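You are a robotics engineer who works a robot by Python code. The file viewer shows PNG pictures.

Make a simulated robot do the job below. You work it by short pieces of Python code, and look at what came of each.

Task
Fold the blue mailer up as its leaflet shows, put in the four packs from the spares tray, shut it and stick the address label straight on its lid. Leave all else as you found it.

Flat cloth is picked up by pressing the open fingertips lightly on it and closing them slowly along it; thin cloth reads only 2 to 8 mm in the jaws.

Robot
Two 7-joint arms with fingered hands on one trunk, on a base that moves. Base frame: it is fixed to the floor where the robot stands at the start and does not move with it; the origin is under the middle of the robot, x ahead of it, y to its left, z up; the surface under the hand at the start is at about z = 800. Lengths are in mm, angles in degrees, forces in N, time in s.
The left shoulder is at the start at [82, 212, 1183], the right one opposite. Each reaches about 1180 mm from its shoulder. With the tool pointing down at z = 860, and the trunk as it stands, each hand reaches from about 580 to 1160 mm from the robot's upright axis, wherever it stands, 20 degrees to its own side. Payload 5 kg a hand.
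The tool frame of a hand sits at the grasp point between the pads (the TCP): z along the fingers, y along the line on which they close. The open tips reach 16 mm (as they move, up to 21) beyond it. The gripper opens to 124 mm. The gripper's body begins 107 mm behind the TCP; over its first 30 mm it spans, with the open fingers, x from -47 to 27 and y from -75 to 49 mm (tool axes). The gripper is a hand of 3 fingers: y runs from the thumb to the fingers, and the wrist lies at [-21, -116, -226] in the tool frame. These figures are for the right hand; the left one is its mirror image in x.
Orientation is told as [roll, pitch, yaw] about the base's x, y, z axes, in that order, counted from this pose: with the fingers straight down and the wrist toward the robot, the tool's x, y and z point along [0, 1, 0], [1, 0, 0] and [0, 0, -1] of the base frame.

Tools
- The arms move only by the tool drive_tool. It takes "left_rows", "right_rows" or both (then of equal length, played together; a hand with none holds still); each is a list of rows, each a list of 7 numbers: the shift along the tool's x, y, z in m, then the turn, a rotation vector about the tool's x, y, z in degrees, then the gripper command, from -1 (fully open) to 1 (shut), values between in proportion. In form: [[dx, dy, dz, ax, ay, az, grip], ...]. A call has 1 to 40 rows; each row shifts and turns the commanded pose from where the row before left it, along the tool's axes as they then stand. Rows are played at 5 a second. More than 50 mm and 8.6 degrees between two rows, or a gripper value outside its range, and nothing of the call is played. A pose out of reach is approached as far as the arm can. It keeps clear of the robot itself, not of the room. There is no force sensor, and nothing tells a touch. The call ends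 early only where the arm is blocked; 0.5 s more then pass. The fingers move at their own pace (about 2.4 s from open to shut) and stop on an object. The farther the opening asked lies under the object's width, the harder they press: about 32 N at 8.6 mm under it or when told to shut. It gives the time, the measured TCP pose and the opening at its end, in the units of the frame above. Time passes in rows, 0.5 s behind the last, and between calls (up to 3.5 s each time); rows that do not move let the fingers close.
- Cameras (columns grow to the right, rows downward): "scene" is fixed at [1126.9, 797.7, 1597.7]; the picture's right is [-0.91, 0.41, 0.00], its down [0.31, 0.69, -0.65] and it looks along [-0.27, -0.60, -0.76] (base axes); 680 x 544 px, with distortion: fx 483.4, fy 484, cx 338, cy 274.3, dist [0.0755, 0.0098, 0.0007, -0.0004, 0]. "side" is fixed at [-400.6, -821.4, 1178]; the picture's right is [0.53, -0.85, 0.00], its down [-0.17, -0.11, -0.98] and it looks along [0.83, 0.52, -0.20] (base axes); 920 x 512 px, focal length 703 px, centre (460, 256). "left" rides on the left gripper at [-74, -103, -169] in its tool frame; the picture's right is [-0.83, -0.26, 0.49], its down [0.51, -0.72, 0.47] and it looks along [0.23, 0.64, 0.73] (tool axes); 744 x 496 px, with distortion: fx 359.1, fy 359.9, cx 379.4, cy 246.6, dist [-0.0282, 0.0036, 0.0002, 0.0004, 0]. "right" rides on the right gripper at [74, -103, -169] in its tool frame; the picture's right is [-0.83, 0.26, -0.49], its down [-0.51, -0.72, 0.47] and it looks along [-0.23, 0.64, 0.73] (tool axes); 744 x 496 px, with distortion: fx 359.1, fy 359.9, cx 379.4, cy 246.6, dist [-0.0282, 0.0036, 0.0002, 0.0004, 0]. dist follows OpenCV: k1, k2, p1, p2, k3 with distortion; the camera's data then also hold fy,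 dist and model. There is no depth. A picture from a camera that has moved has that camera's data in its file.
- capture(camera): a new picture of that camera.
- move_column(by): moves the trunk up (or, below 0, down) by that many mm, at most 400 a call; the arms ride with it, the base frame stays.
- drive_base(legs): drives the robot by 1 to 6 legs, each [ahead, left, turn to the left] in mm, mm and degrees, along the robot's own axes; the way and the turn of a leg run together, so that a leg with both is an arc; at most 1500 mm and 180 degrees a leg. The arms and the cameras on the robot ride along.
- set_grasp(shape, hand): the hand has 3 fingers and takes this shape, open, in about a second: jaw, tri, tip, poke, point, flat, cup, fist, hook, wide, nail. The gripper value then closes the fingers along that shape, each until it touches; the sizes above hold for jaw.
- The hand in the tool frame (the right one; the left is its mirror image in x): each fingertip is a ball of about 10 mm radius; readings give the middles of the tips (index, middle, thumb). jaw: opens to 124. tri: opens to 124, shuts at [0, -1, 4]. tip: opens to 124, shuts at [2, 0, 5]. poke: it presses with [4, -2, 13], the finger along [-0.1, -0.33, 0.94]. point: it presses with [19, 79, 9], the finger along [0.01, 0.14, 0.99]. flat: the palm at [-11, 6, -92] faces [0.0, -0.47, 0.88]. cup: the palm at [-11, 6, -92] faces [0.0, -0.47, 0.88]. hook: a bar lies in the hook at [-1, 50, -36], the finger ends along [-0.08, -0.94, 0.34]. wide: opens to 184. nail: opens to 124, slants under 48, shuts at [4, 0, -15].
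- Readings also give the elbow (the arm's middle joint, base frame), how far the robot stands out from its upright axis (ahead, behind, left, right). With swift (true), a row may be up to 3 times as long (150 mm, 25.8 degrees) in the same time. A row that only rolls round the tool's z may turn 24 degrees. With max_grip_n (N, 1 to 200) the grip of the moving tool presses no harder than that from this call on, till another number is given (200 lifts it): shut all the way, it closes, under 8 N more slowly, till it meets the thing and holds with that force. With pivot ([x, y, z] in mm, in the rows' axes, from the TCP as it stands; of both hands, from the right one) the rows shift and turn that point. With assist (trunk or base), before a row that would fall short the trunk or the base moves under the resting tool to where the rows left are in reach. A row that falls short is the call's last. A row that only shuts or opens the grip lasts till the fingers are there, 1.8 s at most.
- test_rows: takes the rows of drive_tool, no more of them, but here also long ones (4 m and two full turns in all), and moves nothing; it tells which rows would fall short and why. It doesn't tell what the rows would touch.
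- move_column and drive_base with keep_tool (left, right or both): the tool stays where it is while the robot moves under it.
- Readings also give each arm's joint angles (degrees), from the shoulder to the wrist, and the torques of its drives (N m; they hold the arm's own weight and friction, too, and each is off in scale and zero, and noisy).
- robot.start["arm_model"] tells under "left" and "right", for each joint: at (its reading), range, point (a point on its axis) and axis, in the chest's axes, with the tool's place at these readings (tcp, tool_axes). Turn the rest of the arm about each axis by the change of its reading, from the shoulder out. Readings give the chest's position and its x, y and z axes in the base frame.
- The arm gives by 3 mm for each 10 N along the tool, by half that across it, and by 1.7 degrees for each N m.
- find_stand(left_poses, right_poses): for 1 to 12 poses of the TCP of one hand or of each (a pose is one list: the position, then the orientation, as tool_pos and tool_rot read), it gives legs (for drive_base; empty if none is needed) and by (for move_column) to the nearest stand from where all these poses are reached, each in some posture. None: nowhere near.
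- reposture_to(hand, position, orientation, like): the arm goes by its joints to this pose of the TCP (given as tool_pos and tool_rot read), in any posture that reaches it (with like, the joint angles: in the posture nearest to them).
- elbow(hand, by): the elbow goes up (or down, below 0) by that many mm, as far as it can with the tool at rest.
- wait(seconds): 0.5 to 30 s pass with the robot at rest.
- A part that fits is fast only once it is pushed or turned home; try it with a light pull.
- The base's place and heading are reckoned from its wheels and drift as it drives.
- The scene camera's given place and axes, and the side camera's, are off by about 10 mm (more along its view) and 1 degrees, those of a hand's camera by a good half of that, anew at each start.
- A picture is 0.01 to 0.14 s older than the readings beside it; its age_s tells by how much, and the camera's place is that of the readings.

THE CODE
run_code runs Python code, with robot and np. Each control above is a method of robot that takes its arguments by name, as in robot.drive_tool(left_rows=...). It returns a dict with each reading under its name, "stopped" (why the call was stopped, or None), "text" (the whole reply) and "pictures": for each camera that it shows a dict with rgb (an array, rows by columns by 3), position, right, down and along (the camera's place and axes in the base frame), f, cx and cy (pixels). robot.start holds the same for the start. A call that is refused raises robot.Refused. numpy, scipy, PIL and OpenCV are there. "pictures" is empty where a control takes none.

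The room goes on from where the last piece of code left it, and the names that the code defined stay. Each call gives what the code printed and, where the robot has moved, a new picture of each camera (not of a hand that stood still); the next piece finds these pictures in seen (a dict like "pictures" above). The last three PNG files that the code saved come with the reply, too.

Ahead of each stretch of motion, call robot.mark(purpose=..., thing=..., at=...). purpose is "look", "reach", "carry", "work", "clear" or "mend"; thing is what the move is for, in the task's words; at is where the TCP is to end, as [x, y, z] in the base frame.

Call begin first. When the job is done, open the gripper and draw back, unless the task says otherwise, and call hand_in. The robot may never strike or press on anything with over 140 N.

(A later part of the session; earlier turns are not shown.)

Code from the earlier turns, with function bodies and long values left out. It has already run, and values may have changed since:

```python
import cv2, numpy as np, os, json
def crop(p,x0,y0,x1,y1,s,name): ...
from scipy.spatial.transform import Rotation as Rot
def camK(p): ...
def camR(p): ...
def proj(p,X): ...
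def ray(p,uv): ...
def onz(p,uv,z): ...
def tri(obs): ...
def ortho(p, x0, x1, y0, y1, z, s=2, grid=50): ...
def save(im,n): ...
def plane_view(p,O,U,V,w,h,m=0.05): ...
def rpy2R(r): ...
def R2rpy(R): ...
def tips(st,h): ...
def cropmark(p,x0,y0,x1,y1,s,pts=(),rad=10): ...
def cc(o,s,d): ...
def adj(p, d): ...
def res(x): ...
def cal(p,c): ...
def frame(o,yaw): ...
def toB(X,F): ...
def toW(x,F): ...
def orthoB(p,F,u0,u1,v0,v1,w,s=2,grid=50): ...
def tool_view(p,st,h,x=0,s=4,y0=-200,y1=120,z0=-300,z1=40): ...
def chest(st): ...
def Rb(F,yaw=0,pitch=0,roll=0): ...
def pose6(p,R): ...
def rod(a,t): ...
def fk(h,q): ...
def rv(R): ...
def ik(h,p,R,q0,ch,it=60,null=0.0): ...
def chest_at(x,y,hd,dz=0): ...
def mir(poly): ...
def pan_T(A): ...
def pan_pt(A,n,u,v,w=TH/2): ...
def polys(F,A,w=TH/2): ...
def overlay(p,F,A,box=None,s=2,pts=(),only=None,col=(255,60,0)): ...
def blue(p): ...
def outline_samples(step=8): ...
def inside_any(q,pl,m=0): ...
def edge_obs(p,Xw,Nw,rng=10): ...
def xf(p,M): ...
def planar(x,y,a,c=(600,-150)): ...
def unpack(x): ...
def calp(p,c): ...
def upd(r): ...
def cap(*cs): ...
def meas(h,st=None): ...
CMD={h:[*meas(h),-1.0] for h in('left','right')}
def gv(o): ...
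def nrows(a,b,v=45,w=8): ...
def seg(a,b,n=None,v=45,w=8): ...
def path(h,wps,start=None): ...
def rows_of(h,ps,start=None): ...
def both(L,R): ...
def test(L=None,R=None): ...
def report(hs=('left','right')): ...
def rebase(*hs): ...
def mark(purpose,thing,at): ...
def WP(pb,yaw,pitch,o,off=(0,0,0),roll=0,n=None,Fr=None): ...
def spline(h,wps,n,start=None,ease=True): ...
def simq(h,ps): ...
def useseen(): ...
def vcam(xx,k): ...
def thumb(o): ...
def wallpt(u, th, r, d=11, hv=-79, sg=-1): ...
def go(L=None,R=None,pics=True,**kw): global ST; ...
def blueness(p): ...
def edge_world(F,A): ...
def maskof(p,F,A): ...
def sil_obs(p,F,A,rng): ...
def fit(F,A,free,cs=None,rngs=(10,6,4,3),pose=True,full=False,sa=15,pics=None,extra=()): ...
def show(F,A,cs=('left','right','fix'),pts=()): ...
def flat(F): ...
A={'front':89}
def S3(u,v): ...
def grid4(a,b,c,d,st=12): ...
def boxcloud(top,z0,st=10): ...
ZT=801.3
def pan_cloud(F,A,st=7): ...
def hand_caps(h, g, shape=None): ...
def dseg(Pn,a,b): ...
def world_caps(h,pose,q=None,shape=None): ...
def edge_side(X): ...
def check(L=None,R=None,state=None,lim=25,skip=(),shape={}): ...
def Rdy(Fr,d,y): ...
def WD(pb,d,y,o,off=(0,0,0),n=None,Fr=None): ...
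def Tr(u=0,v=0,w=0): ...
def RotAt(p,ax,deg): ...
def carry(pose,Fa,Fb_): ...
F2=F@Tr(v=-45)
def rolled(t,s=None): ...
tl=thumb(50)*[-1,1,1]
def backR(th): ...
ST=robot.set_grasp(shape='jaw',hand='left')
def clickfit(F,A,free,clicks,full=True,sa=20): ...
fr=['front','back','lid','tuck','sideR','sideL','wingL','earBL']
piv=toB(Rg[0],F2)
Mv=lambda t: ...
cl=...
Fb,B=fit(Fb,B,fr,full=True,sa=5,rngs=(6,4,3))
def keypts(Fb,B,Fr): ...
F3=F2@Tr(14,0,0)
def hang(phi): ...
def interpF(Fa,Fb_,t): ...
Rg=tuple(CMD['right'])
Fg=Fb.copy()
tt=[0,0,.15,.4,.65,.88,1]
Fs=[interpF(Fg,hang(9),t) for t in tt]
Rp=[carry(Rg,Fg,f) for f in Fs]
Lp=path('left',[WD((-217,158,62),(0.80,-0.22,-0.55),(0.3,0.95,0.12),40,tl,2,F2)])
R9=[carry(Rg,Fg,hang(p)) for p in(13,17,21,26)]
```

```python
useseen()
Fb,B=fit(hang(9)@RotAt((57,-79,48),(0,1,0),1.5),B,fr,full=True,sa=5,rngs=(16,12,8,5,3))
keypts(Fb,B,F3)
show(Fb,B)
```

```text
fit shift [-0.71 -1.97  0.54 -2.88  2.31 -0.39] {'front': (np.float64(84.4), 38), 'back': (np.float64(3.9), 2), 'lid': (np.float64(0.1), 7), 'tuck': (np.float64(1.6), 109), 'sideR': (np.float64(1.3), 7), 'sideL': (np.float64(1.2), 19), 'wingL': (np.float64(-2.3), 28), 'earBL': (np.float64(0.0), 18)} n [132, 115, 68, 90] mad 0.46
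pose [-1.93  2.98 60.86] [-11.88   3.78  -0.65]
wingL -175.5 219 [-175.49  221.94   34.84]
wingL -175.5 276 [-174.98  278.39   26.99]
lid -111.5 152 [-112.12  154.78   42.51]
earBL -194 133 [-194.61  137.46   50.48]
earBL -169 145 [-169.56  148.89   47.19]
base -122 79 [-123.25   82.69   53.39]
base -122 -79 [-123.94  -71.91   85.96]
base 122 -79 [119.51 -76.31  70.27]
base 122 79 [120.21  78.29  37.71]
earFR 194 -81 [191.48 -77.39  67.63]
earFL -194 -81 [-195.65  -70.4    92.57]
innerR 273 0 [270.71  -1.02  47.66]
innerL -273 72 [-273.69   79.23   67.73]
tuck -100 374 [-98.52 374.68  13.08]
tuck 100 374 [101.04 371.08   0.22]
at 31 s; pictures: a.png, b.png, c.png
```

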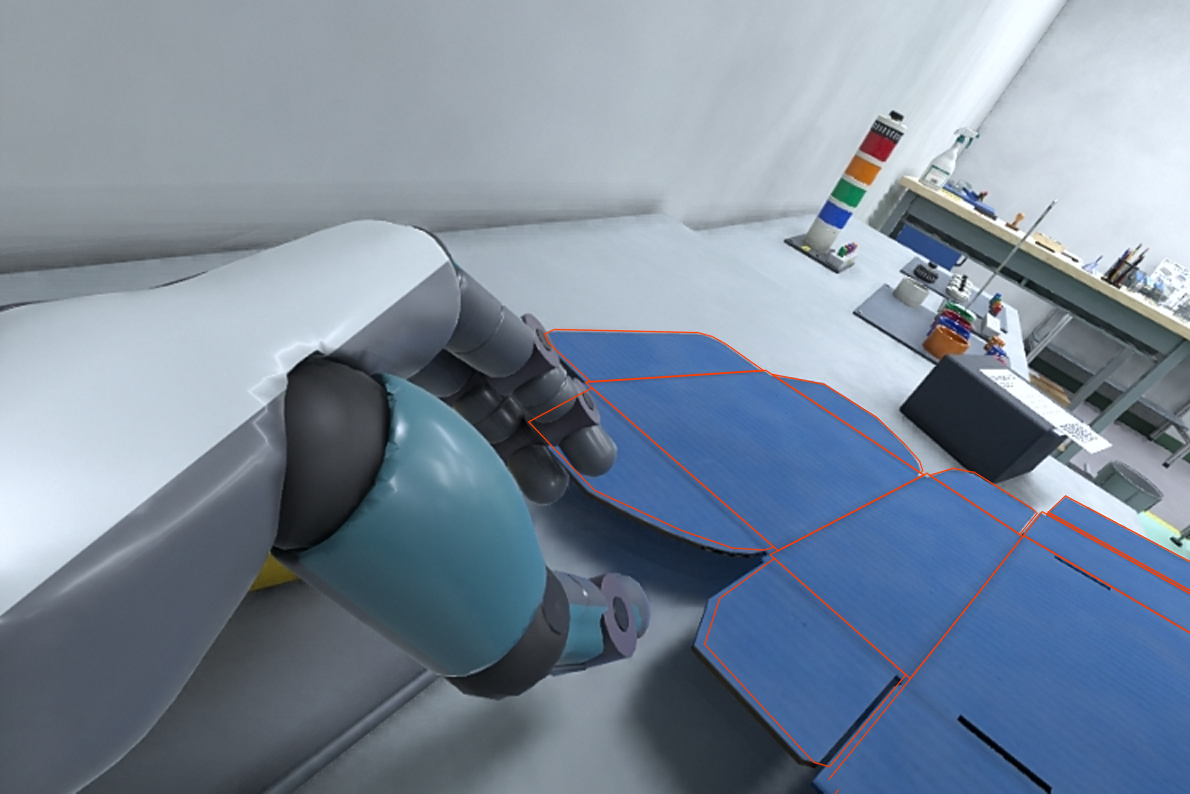

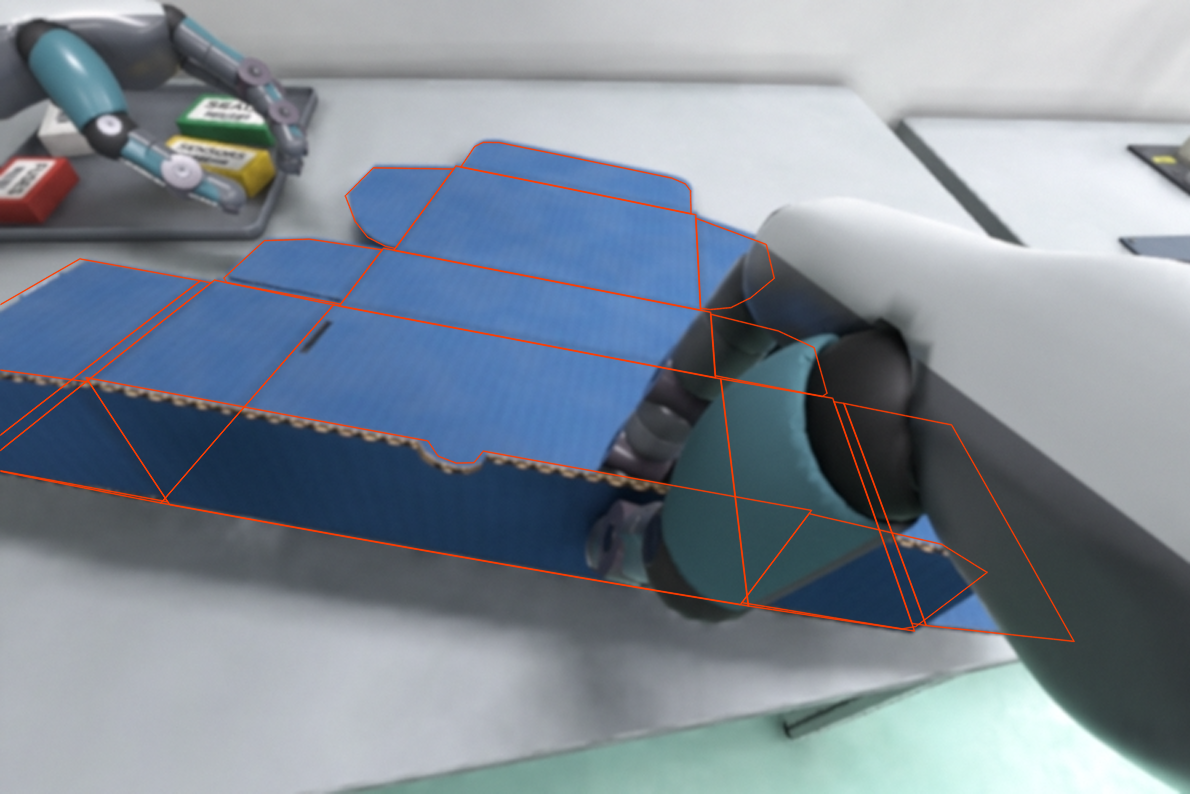

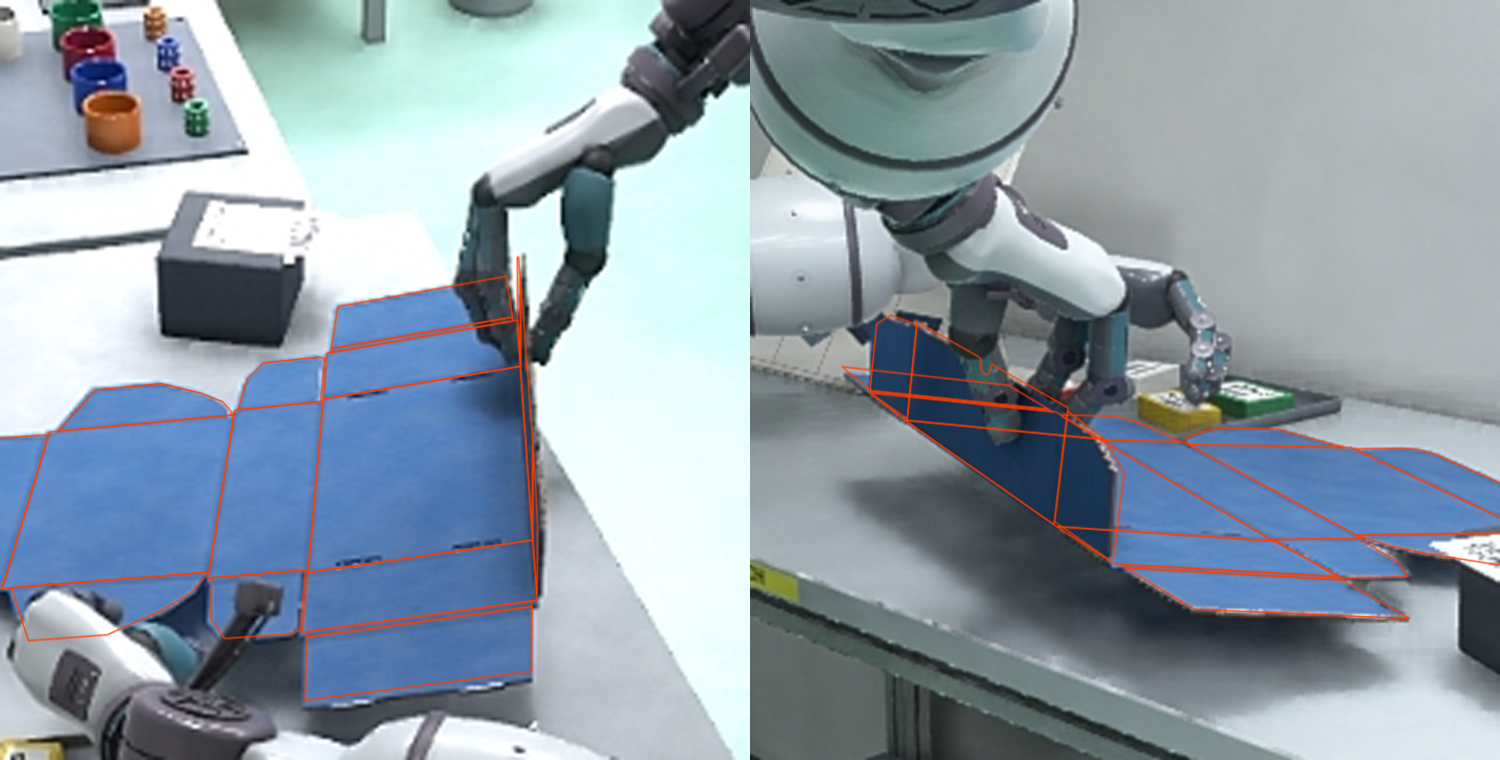

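```python
Rg=tuple(CMD['right']);Fg=Fb.copy()
def up(phi): return F3@RotAt((0,373,0),(1,0,0),-phi)@np.linalg.inv(F3)@Fg
ph=[1.2,3.5,6.5,9.5,12.5,15,16.5]
Rp=[carry(Rg,Fg,up(p)) for p in ph]
oL=14;tl=thumb(oL)*[-1,1,1]
Lp=path('left',[WD((-222,168,30),(0.82,-0.23,-0.52),(0.3,0.95,0.12),oL,tl,7,F3)])
Lp2=path('left',[WD((-160,154,27),*backR(0),oL,tl,2,F3),WD((-104,141,24),*backR(0),oL,tl,3,F3)],Lp[-1])
check(Lp+Lp2,Rp,lambda i:(up(ph[min(i,6)]),B),skip=('front',),lim=32)
keypts(up(16.5),B,F3)
```

```text
near ('left', 'wrist', 'leaflet') 3.8 row 6
  near ('left', 'mid', 'tray') 18.9 row 6
  near ('left', 'mid', 'packs') 20.1 row 6
  near ('left', 'thb', 'tray') 28.1 row 6
  near ('left', 'palm', 'packs') 28.1 row 7
  near ('left', 'wrist', 'tray') 29.9 row 8
  near ('left', 'mid', 'table') 3.6 row 11
  near ('left', 'fore', 'table') 26.3 row 11
  near ('left', 'idx', 'wingL') -9.3 row 11
  near ('left', 'cam', 'innerL') -19.9 row 11
  near ('left', 'wrist', 'table') 30.1 row 11
  near ('left', 'mid', 'wingL') 6.5 row 11
  near ('left', 'palm', 'wingL') -1.9 row 11
  joints {'left': (44, 7, array([ 76.,  40., -42.,  69., 120., -52.,  -7.])), 'right': (12, 0, array([-45., 126.,  67., 132.,  49., -56., 110.]))} {'left': array([ 75.,  38., -46.,  75., 117., -44.,  -1.]), 'right': array([-35., 132.,  72., 115.,  89., -61.,  87.])}
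pose [ -1.93  35.51 163.44] [-28.38   3.68  -1.19]
wingL -175.5 219 [-175.49  238.06   76.31]
wingL -175.5 276 [-174.98  289.95   52.74]
lid -111.5 152 [-112.12  175.84  102.73]
earBL -194 133 [-194.61  161.49  115.3 ]
earBL -169 145 [-169.56  171.52  108.9 ]
base -122 79 [-123.25  109.81  133.65]
base -122 -79 [-123.94  -29.18  208.78]
base 122 -79 [119.51 -37.85 194.99]
base 122 79 [120.21 101.14 119.86]
earFR 194 -81 [191.48 -39.64 192.76]
earFL -194 -81 [-195.65  -25.85  214.69]
innerR 273 0 [270.71  27.92 151.93]
innerL -273 72 [-273.69  110.57  148.37]
tuck -100 374 [-98.52 378.33  12.06]
tuck 100 374 [101.04 371.22   0.76]
at 31 s; pictures: none, as the robot has not moved
```

```python
def ori(dv,dw,a):
    d=np.array([np.sqrt(1-dv*dv-dw*dw),dv,dw]);hy=np.cross([0,0,1.],d);hy/=np.linalg.norm(hy);upv=np.cross(d,hy);a=np.radians(a)
    return d,hy*np.cos(a)+upv*np.sin(a)
res_=[]
for phi in(10,12,14,16.5,19):
    cl_=pan_cloud(up(phi),B);low=[pan_cloud(up(p),B)['innerL'] for p in np.linspace(0,phi,5)]
    for dv in(-0.2,-0.3,-0.4):
      for dw in(-0.42,-0.48):
        for v in(132,142,152):
            po=WD((-108,v,24),*ori(dv,dw,7),8,thumb(8)*[-1,1,1],None,F3);caps=world_caps('left',po)
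            dw_=min(dseg(cl_['wingL'],a,b)-r for n,a,b,r in caps);de=min(dseg(cl_['earBL'],a,b)-r for n,a,b,r in caps)
            dc=min(dseg(c,a,b)-r for c in low for n,a,b,r in caps)
            res_.append((min(dw_+4,de+4,dc-3),phi,dv,dw,v,round(dw_),round(de),round(dc)))
for r_ in sorted(res_,reverse=True)[:12]: print(r_)
```

```text
(np.float64(-4.780357765917792), 10, -0.3, -0.42, 132, -9, 2, 6)
(np.float64(-5.029338714075816), 12, -0.3, -0.48, 142, -9, 1, 9)
(np.float64(-5.103100862116042), 10, -0.2, -0.42, 152, -9, 2, 5)
(np.float64(-5.40906666713683), 14, -0.3, -0.48, 142, -9, 6, -2)
(np.float64(-5.462671513497719), 10, -0.3, -0.42, 142, -9, 2, 12)
(np.float64(-5.57583618802801), 12, -0.4, -0.42, 132, -10, 7, 4)
(np.float64(-6.057164917973235), 10, -0.2, -0.48, 152, -10, -5, 0)
(np.float64(-6.144004125234275), 14, -0.3, -0.48, 152, -10, 9, 2)
(np.float64(-6.174050942290059), 14, -0.4, -0.48, 132, -10, 5, 1)
(np.float64(-6.2207427490017295), 10, -0.3, -0.48, 132, -10, -5, 6)
(np.float64(-6.316740687949025), 12, -0.3, -0.42, 132, -10, 8, -3)
(np.float64(-6.338319535019533), 10, -0.3, -0.48, 152, -10, 0, 13)
at 31 s; pictures: none, as the robot has not moved
```

```python
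res_=[]
for phi in(8,10,12,14,17):
    cl_=pan_cloud(up(phi),B);low=[np.vstack([c['innerL'],c['sideL']]) for c in[pan_cloud(up(p),B) for p in np.linspace(0,phi,4)]]
    ears={e:pan_cloud(up(phi),{**B,'earBL':e})['earBL'] for e in range(0,50,5)}
    for dv in(-0.05,-0.15,-0.25):
      for dw in(-0.42,-0.48):
        for v in(115,125,135,145):
            po=WD((-108,v,24),*ori(dv,dw,7),4,thumb(4)*[-1,1,1],None,F3);caps=world_caps('left',po)
            dw_=min(dseg(cl_['wingL'],a,b)-r for n,a,b,r in caps)
            eb=next((e for e in ears if min(dseg(ears[e],a,b)-r for n,a,b,r in caps)>0),99)
            dc=min(dseg(c,a,b)-r for c in low for n,a,b,r in caps)
            res_.append((round(min(dw_,dc,8)-eb*0.2,1),phi,dv,dw,v,round(dw_),eb,round(dc)))
for r_ in sorted(res_,reverse=True)[:14]: print(r_)
```

```text
(np.float64(-7.1), 17, -0.25, -0.42, 125, 10, 0, -7)
(np.float64(-8.4), 17, -0.15, -0.42, 145, 6, 0, -8)
(np.float64(-8.5), 12, -0.15, -0.42, 145, -7, 0, -9)
(np.float64(-8.7), 12, -0.25, -0.48, 125, -8, 5, -7)
(np.float64(-8.7), 10, -0.25, -0.42, 125, -9, 0, -3)
(np.float64(-8.9), 12, -0.25, -0.42, 135, -9, 0, -6)
(np.float64(-8.9), 10, -0.25, -0.42, 145, -9, 0, 7)
(np.float64(-9.3), 12, -0.25, -0.42, 145, -9, 0, -2)
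(np.float64(-9.4), 14, -0.25, -0.48, 145, -9, 0, -6)
(np.float64(-9.9), 10, -0.15, -0.48, 145, -9, 5, -9)
(np.float64(-10.2), 10, -0.25, -0.42, 135, -10, 0, 1)
(np.float64(-10.3), 14, -0.25, -0.48, 135, -8, 0, -10)
(np.float64(-10.3), 12, -0.25, -0.42, 125, -3, 0, -10)
(np.float64(-10.4), 12, -0.25, -0.48, 145, -10, 0, 2)
at 31 s; pictures: none, as the robot has not moved
```

```python
res_=[]
def lowest(caps): return min(min(a[2],b[2])-r for n,a,b,r in caps if n in('idx','mid','thb'))-ZT
for phi in(14,17,20):
    cl_=pan_cloud(up(phi),B);low=[np.vstack([c['innerL'],c['sideL']]) for c in[pan_cloud(up(p),B) for p in np.linspace(phi*.5,phi,3)]]
    for dv in(-0.1,-0.2,-0.3):
      for a_ in(0,-10,-20):
        for v in(125,135,145):
            po=WD((-108,v,24),*ori(dv,-0.42,a_),4,thumb(4)*[-1,1,1],None,F3);w_=24+4-lowest(world_caps('left',po))
            po=WD((-108,v,w_),*ori(dv,-0.42,a_),4,thumb(4)*[-1,1,1],None,F3);caps=world_caps('left',po)
            dw_=min(dseg(cl_['wingL'],a,b)-r for n,a,b,r in caps);de=min(dseg(cl_['earBL'],a,b)-r for n,a,b,r in caps)
            dc=min(dseg(c,a,b)-r for c in low for n,a,b,r in caps)
            res_.append((round(min(dw_,dc,de+5),1),phi,dv,a_,v,round(w_),round(dw_),round(de),round(dc)))
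for r_ in sorted(res_,reverse=True)[:10]: print(r_)
```

```text
(np.float64(-1.8), 17, -0.3, -10, 145, 32, -2, 12, -1)
(np.float64(-2.7), 14, -0.3, -10, 135, 32, -3, 3, -2)
(np.float64(-4.6), 17, -0.3, -10, 135, 32, 4, 13, -5)
(np.float64(-6.0), 20, -0.3, -10, 145, 32, 5, 22, -6)
(np.float64(-6.1), 14, -0.2, 0, 145, 28, -4, 10, -6)
(np.float64(-6.6), 14, -0.3, 0, 135, 28, -7, 9, -3)
(np.float64(-6.8), 14, -0.3, 0, 125, 28, -1, 8, -7)
(np.float64(-8.6), 14, -0.2, 0, 135, 28, 2, 10, -9)
(np.float64(-8.6), 14, -0.3, -10, 145, 32, -9, 2, -1)
(np.float64(-9.2), 14, -0.3, -20, 145, 35, -3, -4, -9)
at 31 s; pictures: none, as the robot has not moved
```

```python
res_=[]
for phi in(14,17,20):
    cl_=pan_cloud(up(phi),B);low=[np.vstack([c['innerL'],c['sideL']]) for c in[pan_cloud(up(p),B) for p in np.linspace(0,phi,5)]]
    for dv in(-0.4,-0.5,-0.58):
      for a_ in(5,-5):
        for v in(115,125,135):
            po=WD((-108,v,24),*ori(dv,-0.42,a_),4,thumb(4)*[-1,1,1],None,F3);w_=24+4-lowest(world_caps('left',po))
            po=WD((-108,v,w_),*ori(dv,-0.42,a_),4,thumb(4)*[-1,1,1],None,F3);caps=world_caps('left',po)
            dw_=min(dseg(cl_['wingL'],a,b)-r for n,a,b,r in caps);de=min(dseg(cl_['earBL'],a,b)-r for n,a,b,r in caps)
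            dc=min((dseg(c,a,b)-r,n) for c in low for n,a,b,r in caps)
            res_.append((round(min(dw_,dc[0],de+5),1),phi,dv,a_,v,round(w_),round(dw_),round(de),round(dc[0]),dc[1]))
for r_ in sorted(res_,reverse=True)[:10]: print(r_)
```

```text
(np.float64(-1.2), 17, -0.4, -5, 125, 30, -1, 15, -1, 'cam')
(np.float64(-2.9), 14, -0.4, -5, 115, 30, -3, 5, 2, 'cam')
(np.float64(-5.0), 20, -0.58, -5, 115, 30, -2, 20, -5, 'cam')
(np.float64(-5.6), 17, -0.5, -5, 115, 30, -6, 12, 3, 'cam')
(np.float64(-5.9), 17, -0.4, -5, 115, 30, 5, 12, -6, 'cam')
(np.float64(-6.0), 17, -0.4, -5, 135, 30, -6, 14, 4, 'cam')
(np.float64(-6.2), 20, -0.58, -5, 125, 30, -6, 22, 2, 'cam')
(np.float64(-7.8), 20, -0.5, -5, 135, 30, -8, 23, -3, 'cam')
(np.float64(-7.9), 20, -0.5, -5, 125, 30, -3, 22, -8, 'cam')
(np.float64(-8.8), 14, -0.4, -5, 125, 30, -9, 4, 8, 'wrist')
at 31 s; pictures: none, as the robot has not moved
```

```python
ph=[1.2,3.4,6.2,9,11.5,13.5,14.5]
Rp=[carry(Rg,Fg,up(p)) for p in ph]
oL=6;tl=thumb(oL)*[-1,1,1];o1=ori(-0.4,-0.42,-5)
Lp=path('left',[WD((-212,160,36),*o1,oL,tl,7,F3)])
Lp2=path('left',[WD((-160,138,32),*o1,oL,tl,2,F3),WD((-111,119,31),*o1,oL,tl,3,F3)],Lp[-1])
check(Lp+Lp2,Rp,lambda i:(up(ph[min(i,6)]),B),skip=('front',),lim=28)
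mark('reach','blue mailer back wall',Lp2[-1][0])
go(Lp,Rp)
```

```text
near ('left', 'wrist', 'leaflet') 4.6 row 6
  near ('left', 'mid', 'packs') 16.3 row 6
  near ('left', 'mid', 'tray') 19.6 row 6
  near ('left', 'palm', 'packs') 18.2 row 7
  near ('left', 'mid', 'table') 5.0 row 11
  near ('left', 'idx', 'wingL') -3.8 row 11
  near ('left', 'thb', 'earBL') 7.8 row 11
  near ('left', 'palm', 'wingL') 1.8 row 11
  near ('left', 'cam', 'innerL') 5.4 row 11
  joints {'left': (42, 6, array([ 81.,  39., -45.,  60., 122., -64.,  -2.])), 'right': (12, 0, array([-45., 126.,  67., 132.,  49., -56., 110.]))} {'left': array([ 78.,  39., -49.,  74., 117., -53.,   7.]), 'right': array([-35., 131.,  71., 118.,  85., -59.,  90.])}
t 33.3
left B [-194.14  129.29   36.75] err [ 1.76 -0.5   0.53] rot [ 0.5  0.1 -0.1] open 8.0 q [81.0, 39.3, -45.7, 60.5, 122.1, -63.8, -2.8] elbow [-506. -319.  155.]
   tips [[-183.0, 136.5, 40.9], [-190.8, 141.1, 19.9], [-196.8, 116.3, 36.8]] tool [[-7.5, 10.8, 4.4], [15.2, 13.3, 5.2], [-0.4, -12.9, 3.0]] tq [39.51, 8.93, 12.36, 4.39, 2.1, 0.6, -0.93]
right B [ 71.97 -69.53 232.25] err [-0.51  0.1   1.3 ] rot [ 0.4 -0.1  0.1] open 0.2 q [-36.1, 130.9, 71.8, 118.4, 84.0, -59.7, 89.8] elbow [ 540. -379.  509.]
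   tips [[68.0, -64.7, 228.4], [86.1, -67.7, 222.5], [71.7, -81.1, 231.2]] tool [[3.5, 4.9, 4.3], [-15.6, 6.9, 2.6], [-3.3, -10.7, 3.0]] tq [33.09, 6.07, 17.75, -4.53, -0.63, 1.1, 0.32]
at 33 s; pictures: scene, right, left, side
```

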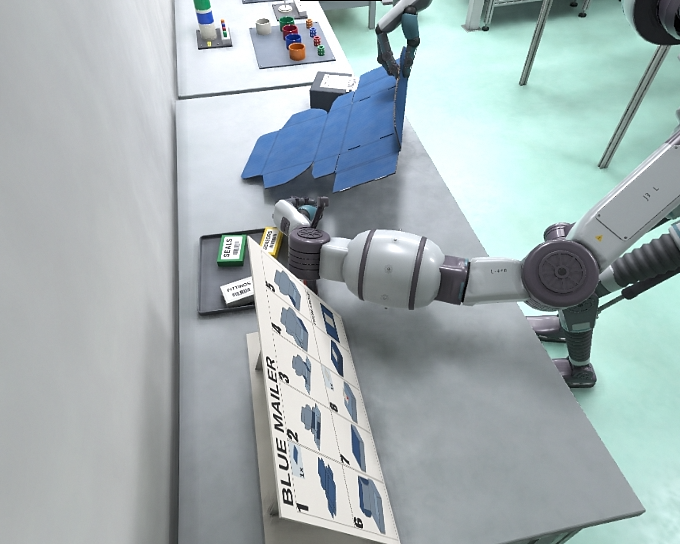

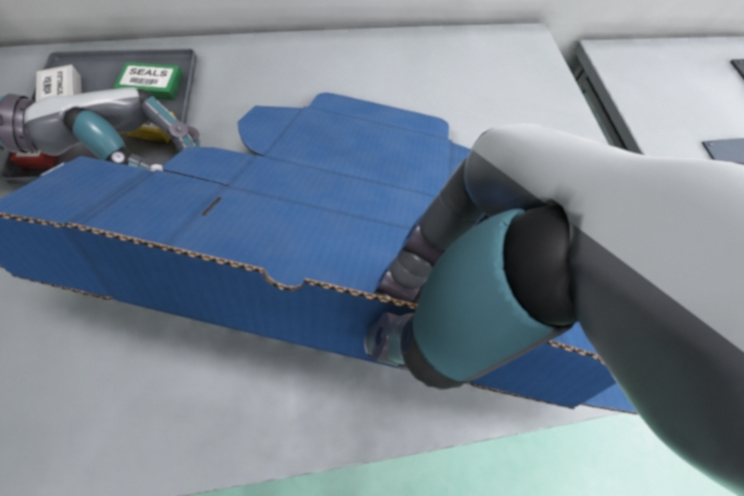

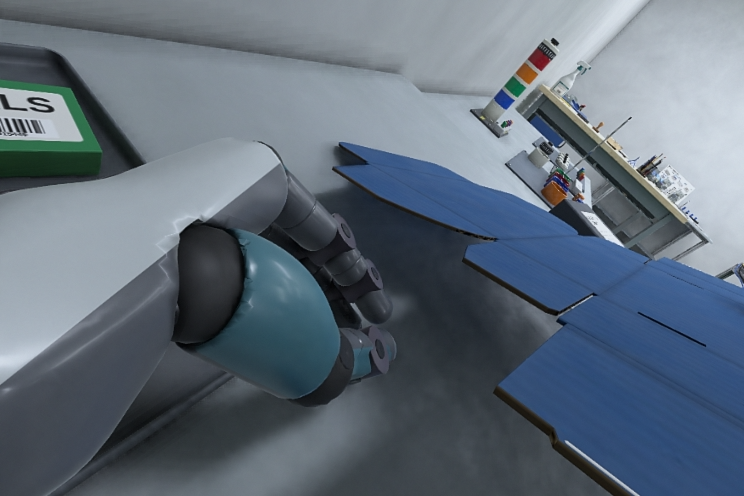

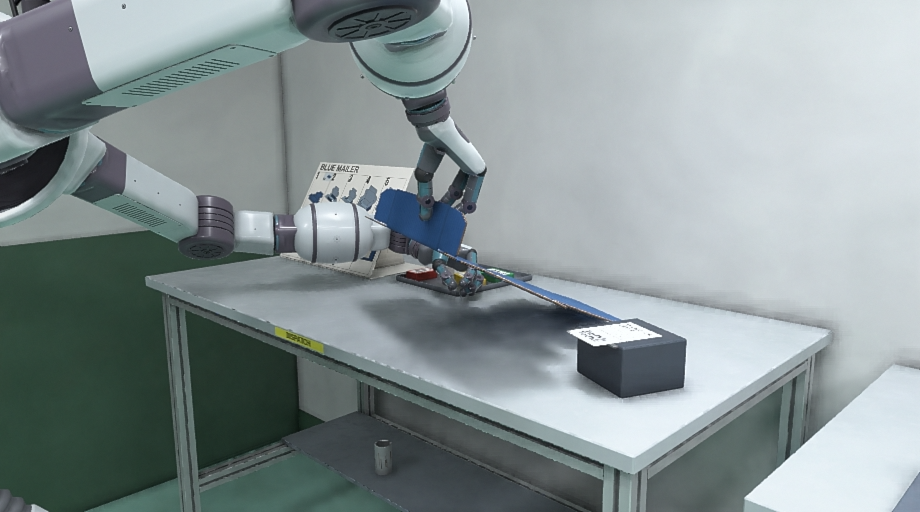

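```python
useseen()
cl=[('left','lid',-111.5,152,(496,239)),('left','wingL',-175.5,276,(333,168)),('left','earBL',-169,145,(469,245)),('left','earBL',-194,133,(463,261)),('left','innerL',-273.5,72.5,(495,391)),('left','base',-121,79,(595,295)),
('right','earBL',-194,133,(187,147)),('right','innerL',-273.5,72.5,(83,156)),('right','lid',-111.5,152,(258,155)),('right','base',-121,79,(229,186)),('right','front',0,-142,(288,288)),('right','lid',-111.5,306,(305,108)),('right','wingL',-175.5,276,(256,105)),
('scene','innerL',-273.5,-72.5,(397,173)),('scene','innerL',-273.5,72.5,(334,191)),('scene','wingL',-175.5,276,(264,188))]
Fb,B=clickfit(up(14.5),B,fr,cl,sa=4)
Fb,B=fit(Fb,B,fr,full=True,sa=4,rngs=(5,3))
keypts(Fb,B,F3)
check(Lp2,None,(Fb,B),skip=('front',),lim=25)
```

```text
click [ 6.62  7.12 -1.64  0.82 -0.59 -3.52] {'front': np.float64(83.2), 'back': np.float64(2.1), 'lid': np.float64(1.5), 'tuck': np.float64(1.6), 'sideR': np.float64(1.3), 'sideL': np.float64(-0.3), 'wingL': np.float64(-2.6), 'earBL': np.float64(-0.4)} [2.8 1.2 1.  1.8 0.5 0.6 4.1 5.7 5.6 3.2 0.1 1.6 3.7 3.  2.2 0.6]
fit shift [-4.85 -1.67  1.99 -0.54  0.16 -0.81] {'front': (np.float64(79.4), 76), 'back': (np.float64(2.7), 17), 'lid': (np.float64(0.9), 46), 'tuck': (np.float64(-0.0), 91), 'sideR': (np.float64(2.1), 19), 'sideL': (np.float64(-2.0), 31), 'wingL': (np.float64(-1.4), 37), 'earBL': (np.float64(1.2), 12)} n [164, 261, 63, 100] mad 0.79
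pose [ -0.24  35.19 149.17] [-26.23   2.29  -5.3 ]
wingL -175.5 219 [-156.88  250.97   61.67]
wingL -175.5 276 [-152.11  303.34   39.67]
lid -111.5 152 [-98.74 183.75  87.85]
earBL -194 133 [-182.3   175.12   98.36]
earBL -169 145 [-156.47  183.41   92.63]
base -122 79 [-115.24  118.15  117.24]
base -122 -79 [-127.9   -22.94  187.23]
base 122 -79 [114.88 -46.88 182.9 ]
base 122 79 [127.55  94.21 112.91]
earFR 194 -81 [186.61 -53.4  183.55]
earFL -194 -81 [-199.45  -15.34  190.43]
innerR 273 0 [271.69  11.28 150.16]
innerL -273 72 [-266.27  124.38  118.28]
tuck -100 374 [-68.72 386.56   1.93]
tuck 100 374 [130.28 366.94  -1.62]
  near ('left', 'palm', 'packs') 18.2 row 0
  near ('left', 'mid', 'table') 5.0 row 4
  near ('left', 'palm', 'innerL') -1.6 row 4
  near ('left', 'flange', 'innerL') -3.8 row 4
  near ('left', 'palm', 'earBL') 2.7 row 4
  joints {'left': (43, 0, array([ 80.,  39., -46.,  64., 121., -61.,  -0.]))} {'left': array([ 78.,  39., -49.,  74., 118., -53.,   6.]), 'right': array([-36., 131.,  72., 118.,  84., -60.,  90.])}
at 33 s; pictures: none, as the robot has not moved
```

```python
F4=flat(F3@Tr(2,2,0)@RotAt((0,0,0),(0,0,1),-3))
Rg=tuple(CMD['right']);Fg=Fb.copy();Bg=dict(B)
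Fdown=F4@RotAt((0,-79,0),(1,0,0),7)
o2=ori(-0.3,-0.43,6)
Lp=path('left',[WD((-155,150,32),*o1,oL,tl,2,F3),WD((-101,136,31),*o1,oL,tl,3,F3)])
Lp+=path('left',[WD((-101,139,25),*o2,oL,tl,5,F4)],Lp[-1])
tt=[0]*5+[.05,.16,.32,.5,.68,.83,.94,1]
Fs=[]
for t in tt:
    f=interpF(Fg@Tr(0,-79,0),Fdown@Tr(0,-79,0),t)
    a_=(Fg@Tr(0,-79,0))[:3,3];b_=(Fdown@Tr(0,-79,0))[:3,3];f[:3,3]=a_+(b_-a_)*t-F4[:3,1]*40*t*(1-t)
    Fs.append(f@Tr(0,79,0))
Rp=[carry(Rg,Fg,f) for f in Fs]
print(toB(Rp[-1][0],F4),toB(Rg[0],Fg))
check(Lp[:8],Rp[:8],lambda i:(Fs[i],B),skip=('front',),lim=22)
check(Lp,Rp,None,lim=22);test(Lp,Rp)
```

```text
[ 62.83 -91.05  49.4 ] [ 62.83 -84.94  50.5 ]
  near ('left', 'palm', 'packs') 18.3 row 0
  near ('left', 'flange', 'innerL') 0.4 row 4
  near ('left', 'palm', 'earBL') 4.0 row 5
  near ('left', 'wrist', 'innerL') 2.9 row 5
  near ('left', 'idx', 'wingL') -11.6 row 6
  near ('left', 'mid', 'table') 4.2 row 7
  near ('left', 'thb', 'earBL') -15.6 row 7
  near ('left', 'mid', 'wingL') -6.1 row 7
  near ('left', 'palm', 'wingL') 3.8 row 7
  near ('left', 'idx', 'lid') 0.3 row 7
  joints {'left': (43, 0, array([ 81.,  39., -46.,  63., 121., -62.,  -1.])), 'right': (15, 7, array([-40., 128.,  68., 129.,  60., -56., 104.]))} {'left': array([ 78.,  35., -47.,  69., 119., -53.,  -2.]), 'right': array([-40., 128.,  68., 129.,  60., -56., 104.])}
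  near ('left', 'palm', 'packs') 18.3 row 0
  near ('left', 'mid', 'table') 3.8 row 9
  joints {'left': (43, 0, array([ 81.,  39., -46.,  63., 121., -62.,  -1.])), 'right': (5, 12, array([-61., 126.,  61., 138.,   2., -64., 124.]))} {'left': array([ 77.,  34., -45.,  68., 120., -53.,  -7.]), 'right': array([-61., 126.,  61., 138.,   2., -64., 124.])}
13 rows: every row is in reach
left fingertips at the last pose, as now bent (base frame): [[742.0, -159.0, 836.0], [751.0, -157.0, 815.0], [731.0, -138.0, 826.0]]
right fingertips at the last pose, as now bent (base frame): [[459.0, -158.0, 852.0], [451.0, -176.0, 846.0], [443.0, -155.0, 846.0]]
at 33 s; pictures: scene, side
```

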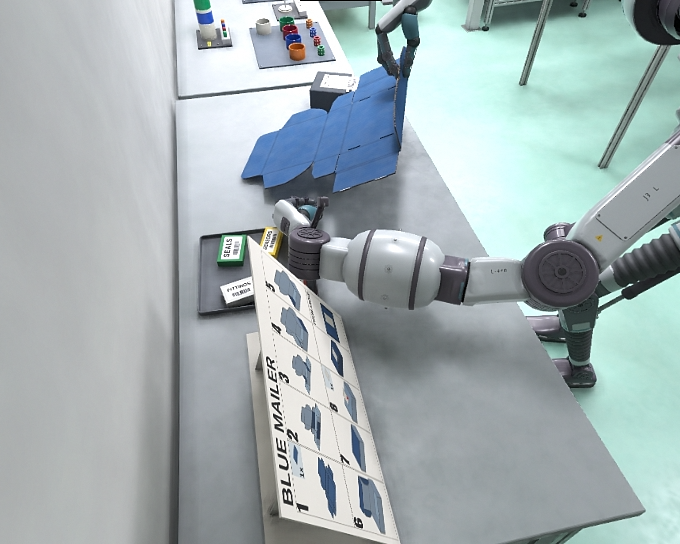

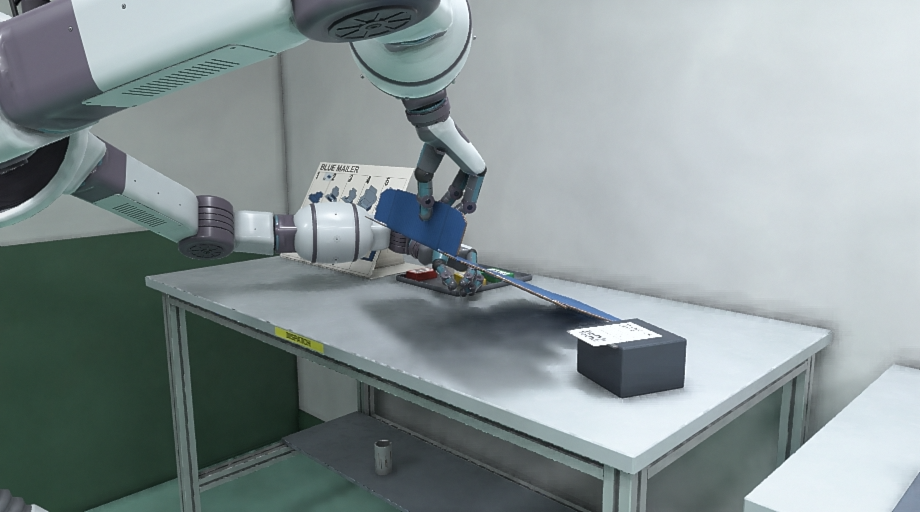

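```python
Rp=[(p+np.array([0,0,-3.*t])-F4[:3,1]*3*t,R,g) for (p,R,g),t in zip(Rp,tt)]
mark('reach','blue mailer back wall',Lp[-1][0])
go(Lp,Rp)
```

```text
t 36.4
left B [-73.98 112.06  26.45] err [ 1.36 -3.54 -1.3 ] rot [ 0.2 -0.1 -0.1] open 5.8 q [76.8, 34.2, -45.2, 69.2, 120.2, -52.1, -6.7] elbow [-472. -320.  112.]
   tips [[-61.8, 118.9, 33.7], [-69.9, 126.1, 11.8], [-76.6, 98.3, 23.3]] tool [[-9.0, 12.0, 4.7], [15.4, 12.9, 4.9], [0.1, -13.8, 3.9]] tq [42.2, 4.79, 13.57, 6.02, 2.31, 0.75, -0.94]
right B [  72.95 -140.99   49.55] err [-0.88 -0.78  3.15] rot [ 0.3  0.  -0.2] open 0.2 q [-52.0, 129.2, 51.4, 138.7, 0.7, -65.1, 132.3] elbow [ 554. -373.  397.]
   tips [[66.7, -133.7, 50.4], [87.5, -134.9, 42.6], [69.5, -151.0, 43.8]] tool [[6.2, 6.2, 4.0], [-16.0, 5.8, 2.8], [0.7, -11.7, 2.9]] tq [27.07, 1.87, 12.42, 4.7, -0.87, -0.47, 0.21]
at 36 s; pictures: scene, right, left, side
```

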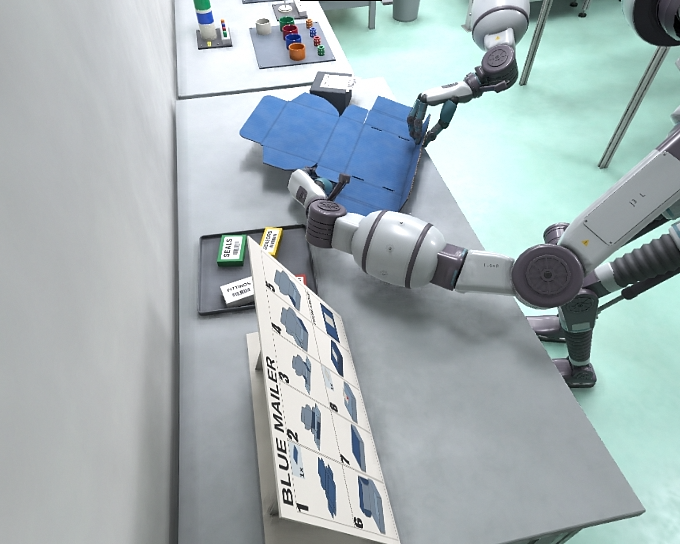

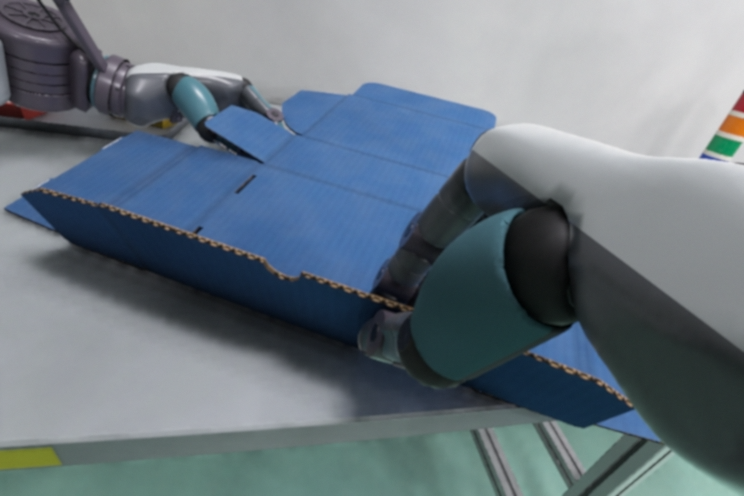

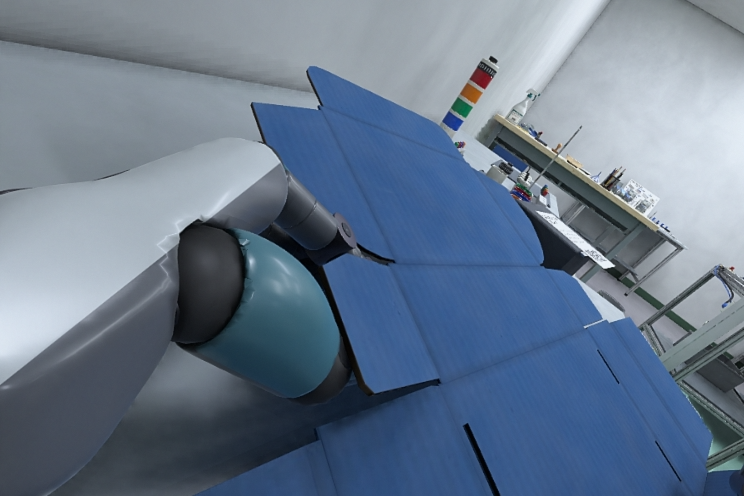

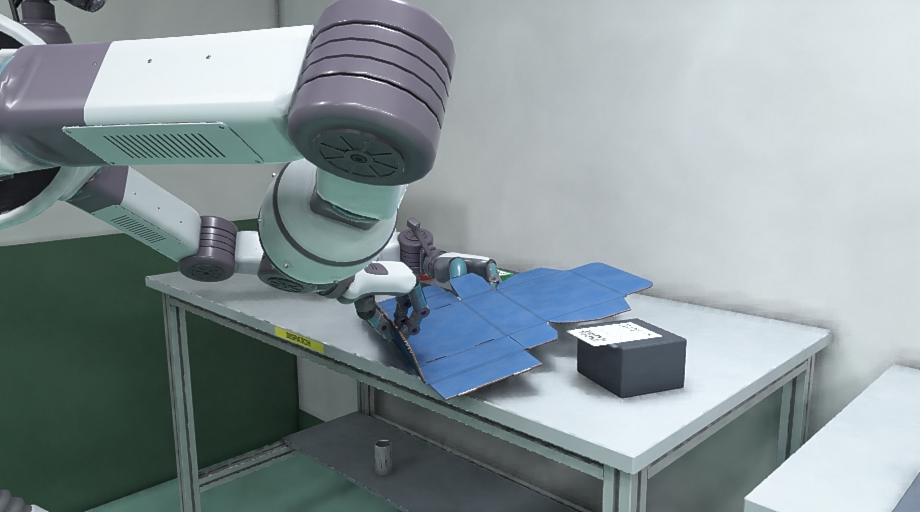

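```python
useseen()
cl=[('left','lid',-111.5,152,(392,263)),('left','wingL',-175.5,276,(252,103)),('left','lid',-111.5,306,(318,107)),('left','earBL',-169,145,(347,254)),('left','earBL',-194,133,(323,266)),('left','base',-121,79,(440,382)),('left','sideL',-196,79,(317,427)),('left','lid',111.5,152,(542,266)),('left','base',121,79,(585,327)),
('right','earBL',-194,133,(232,105)),('right','innerL',-273.5,72.5,(140,131)),('right','innerL',-273.5,-72.5,(4,208)),('right','lid',-111.5,152,(298,135)),('right','base',-121,79,(263,163)),('right','front',0,-142,(287,279)),('right','lid',-111.5,306,(351,96)),('right','wingL',-175.5,276,(301,90)),('right','earFL',-194,-133,(22,194)),('right','earFR',194,-133,(633,407)),
('scene','wingL',-175.5,276,(262,163)),('scene','innerR',273.5,72.5,(378,96)),('scene','innerR',273.5,-72.5,(418,110)),('scene','lid',-111.5,306,(262,146)),('scene','wingR',175.5,276,(305,92)),
('side','innerR',273.5,-72.5,(445,399)),('side','innerR',273.5,72.5,(542,363)),('side','earBR',194,133,(557,338)),('side','wingR',175.5,276,(631,309))]
Fb,B=clickfit(F4@RotAt((60,-79,0),(0,0,1),-10)@RotAt((0,-79,0),(1,0,0),13),{'front':85,'earBL':15},fr,cl,sa=8)
Fb,B=fit(Fb,B,fr,full=True,sa=4,rngs=(5,3))
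keypts(Fb,B,F4)
print('L tips',toB(tips(ST,'left'),Fb));print('R tips',toB(tips(ST,'right'),Fb))
print('edge',[round(float(edge_side(toW(p,Fb)))) for p in((122,-79,0),(-122,-79,0),(194,-79,0),(273,-72,0),(273,72,0),(0,0,0))])
show(Fb,B)
```

```text
click [ 1.3   0.86  1.17  0.2  -0.06  1.12] {'front': np.float64(80.0), 'back': np.float64(-0.8), 'lid': np.float64(-1.8), 'tuck': np.float64(0.0), 'sideR': np.float64(2.1), 'sideL': np.float64(0.3), 'wingL': np.float64(1.3), 'earBL': np.float64(20.0)} [4.6 0.6 0.8 0.1 0.7 0.2 2.1 2.1 0.4 2.8 3.6 0.6 3.5 2.7 6.9 2.3 2.5 0.7 1.2 0.5 0.4 4.3 1.8 0.8 0.9 0.5 0.7 1.3]
fit shift [-1.58 -0.52 -0.66  0.91  0.25 -0.17] {'front': (np.float64(83.1), 9), 'back': (np.float64(0.3), 0), 'lid': (np.float64(-3.7), 8), 'tuck': (np.float64(0.4), 120), 'sideR': (np.float64(3.3), 8), 'sideL': (np.float64(0.4), 2), 'wingL': (np.float64(-0.6), 47), 'earBL': (np.float64(20.3), 23)} n [99, 102, 76, 80] mad 0.5
pose [14.04  7.46 18.33] [14.07 -1.13 -8.98]
wingL -175.5 219 [-125.88  245.41   68.39]
wingL -175.5 276 [-117.1   300.73   78.98]
lid -111.5 152 [-73.02 170.24  56.59]
earBL -194 133 [-153.78  157.87   77.14]
earBL -169 145 [-128.47  167.8    71.71]
base -122 79 [-94.47 102.03  38.51]
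base -122 -79 [-118.5   -49.31    0.01]
base 122 -79 [122.48 -87.58   0.1 ]
base 122 79 [146.51  63.76  38.6 ]
earFR 194 -81 [193.48 -99.58   1.99]
earFL -194 -81 [-189.72  -38.72    1.85]
innerR 273 0 [283.05 -37.64  27.79]
innerL -273 72 [-244.7   118.77   37.74]
tuck -100 374 [-27.47 383.78  98.3 ]
tuck 100 374 [170.05 352.41  98.38]
L tips [[-122.52  132.32  -17.38]
 [-131.94  132.13  -39.9 ]
 [-132.68  107.28  -21.74]]
R tips [[ 55.81 -77.26  52.44]
 [ 76.39 -76.1   44.11]
 [ 62.15 -94.74  50.01]]
edge [20, 132, -12, -42, 82, 144]
at 36 s; pictures: a.png, b.png, c.png
```

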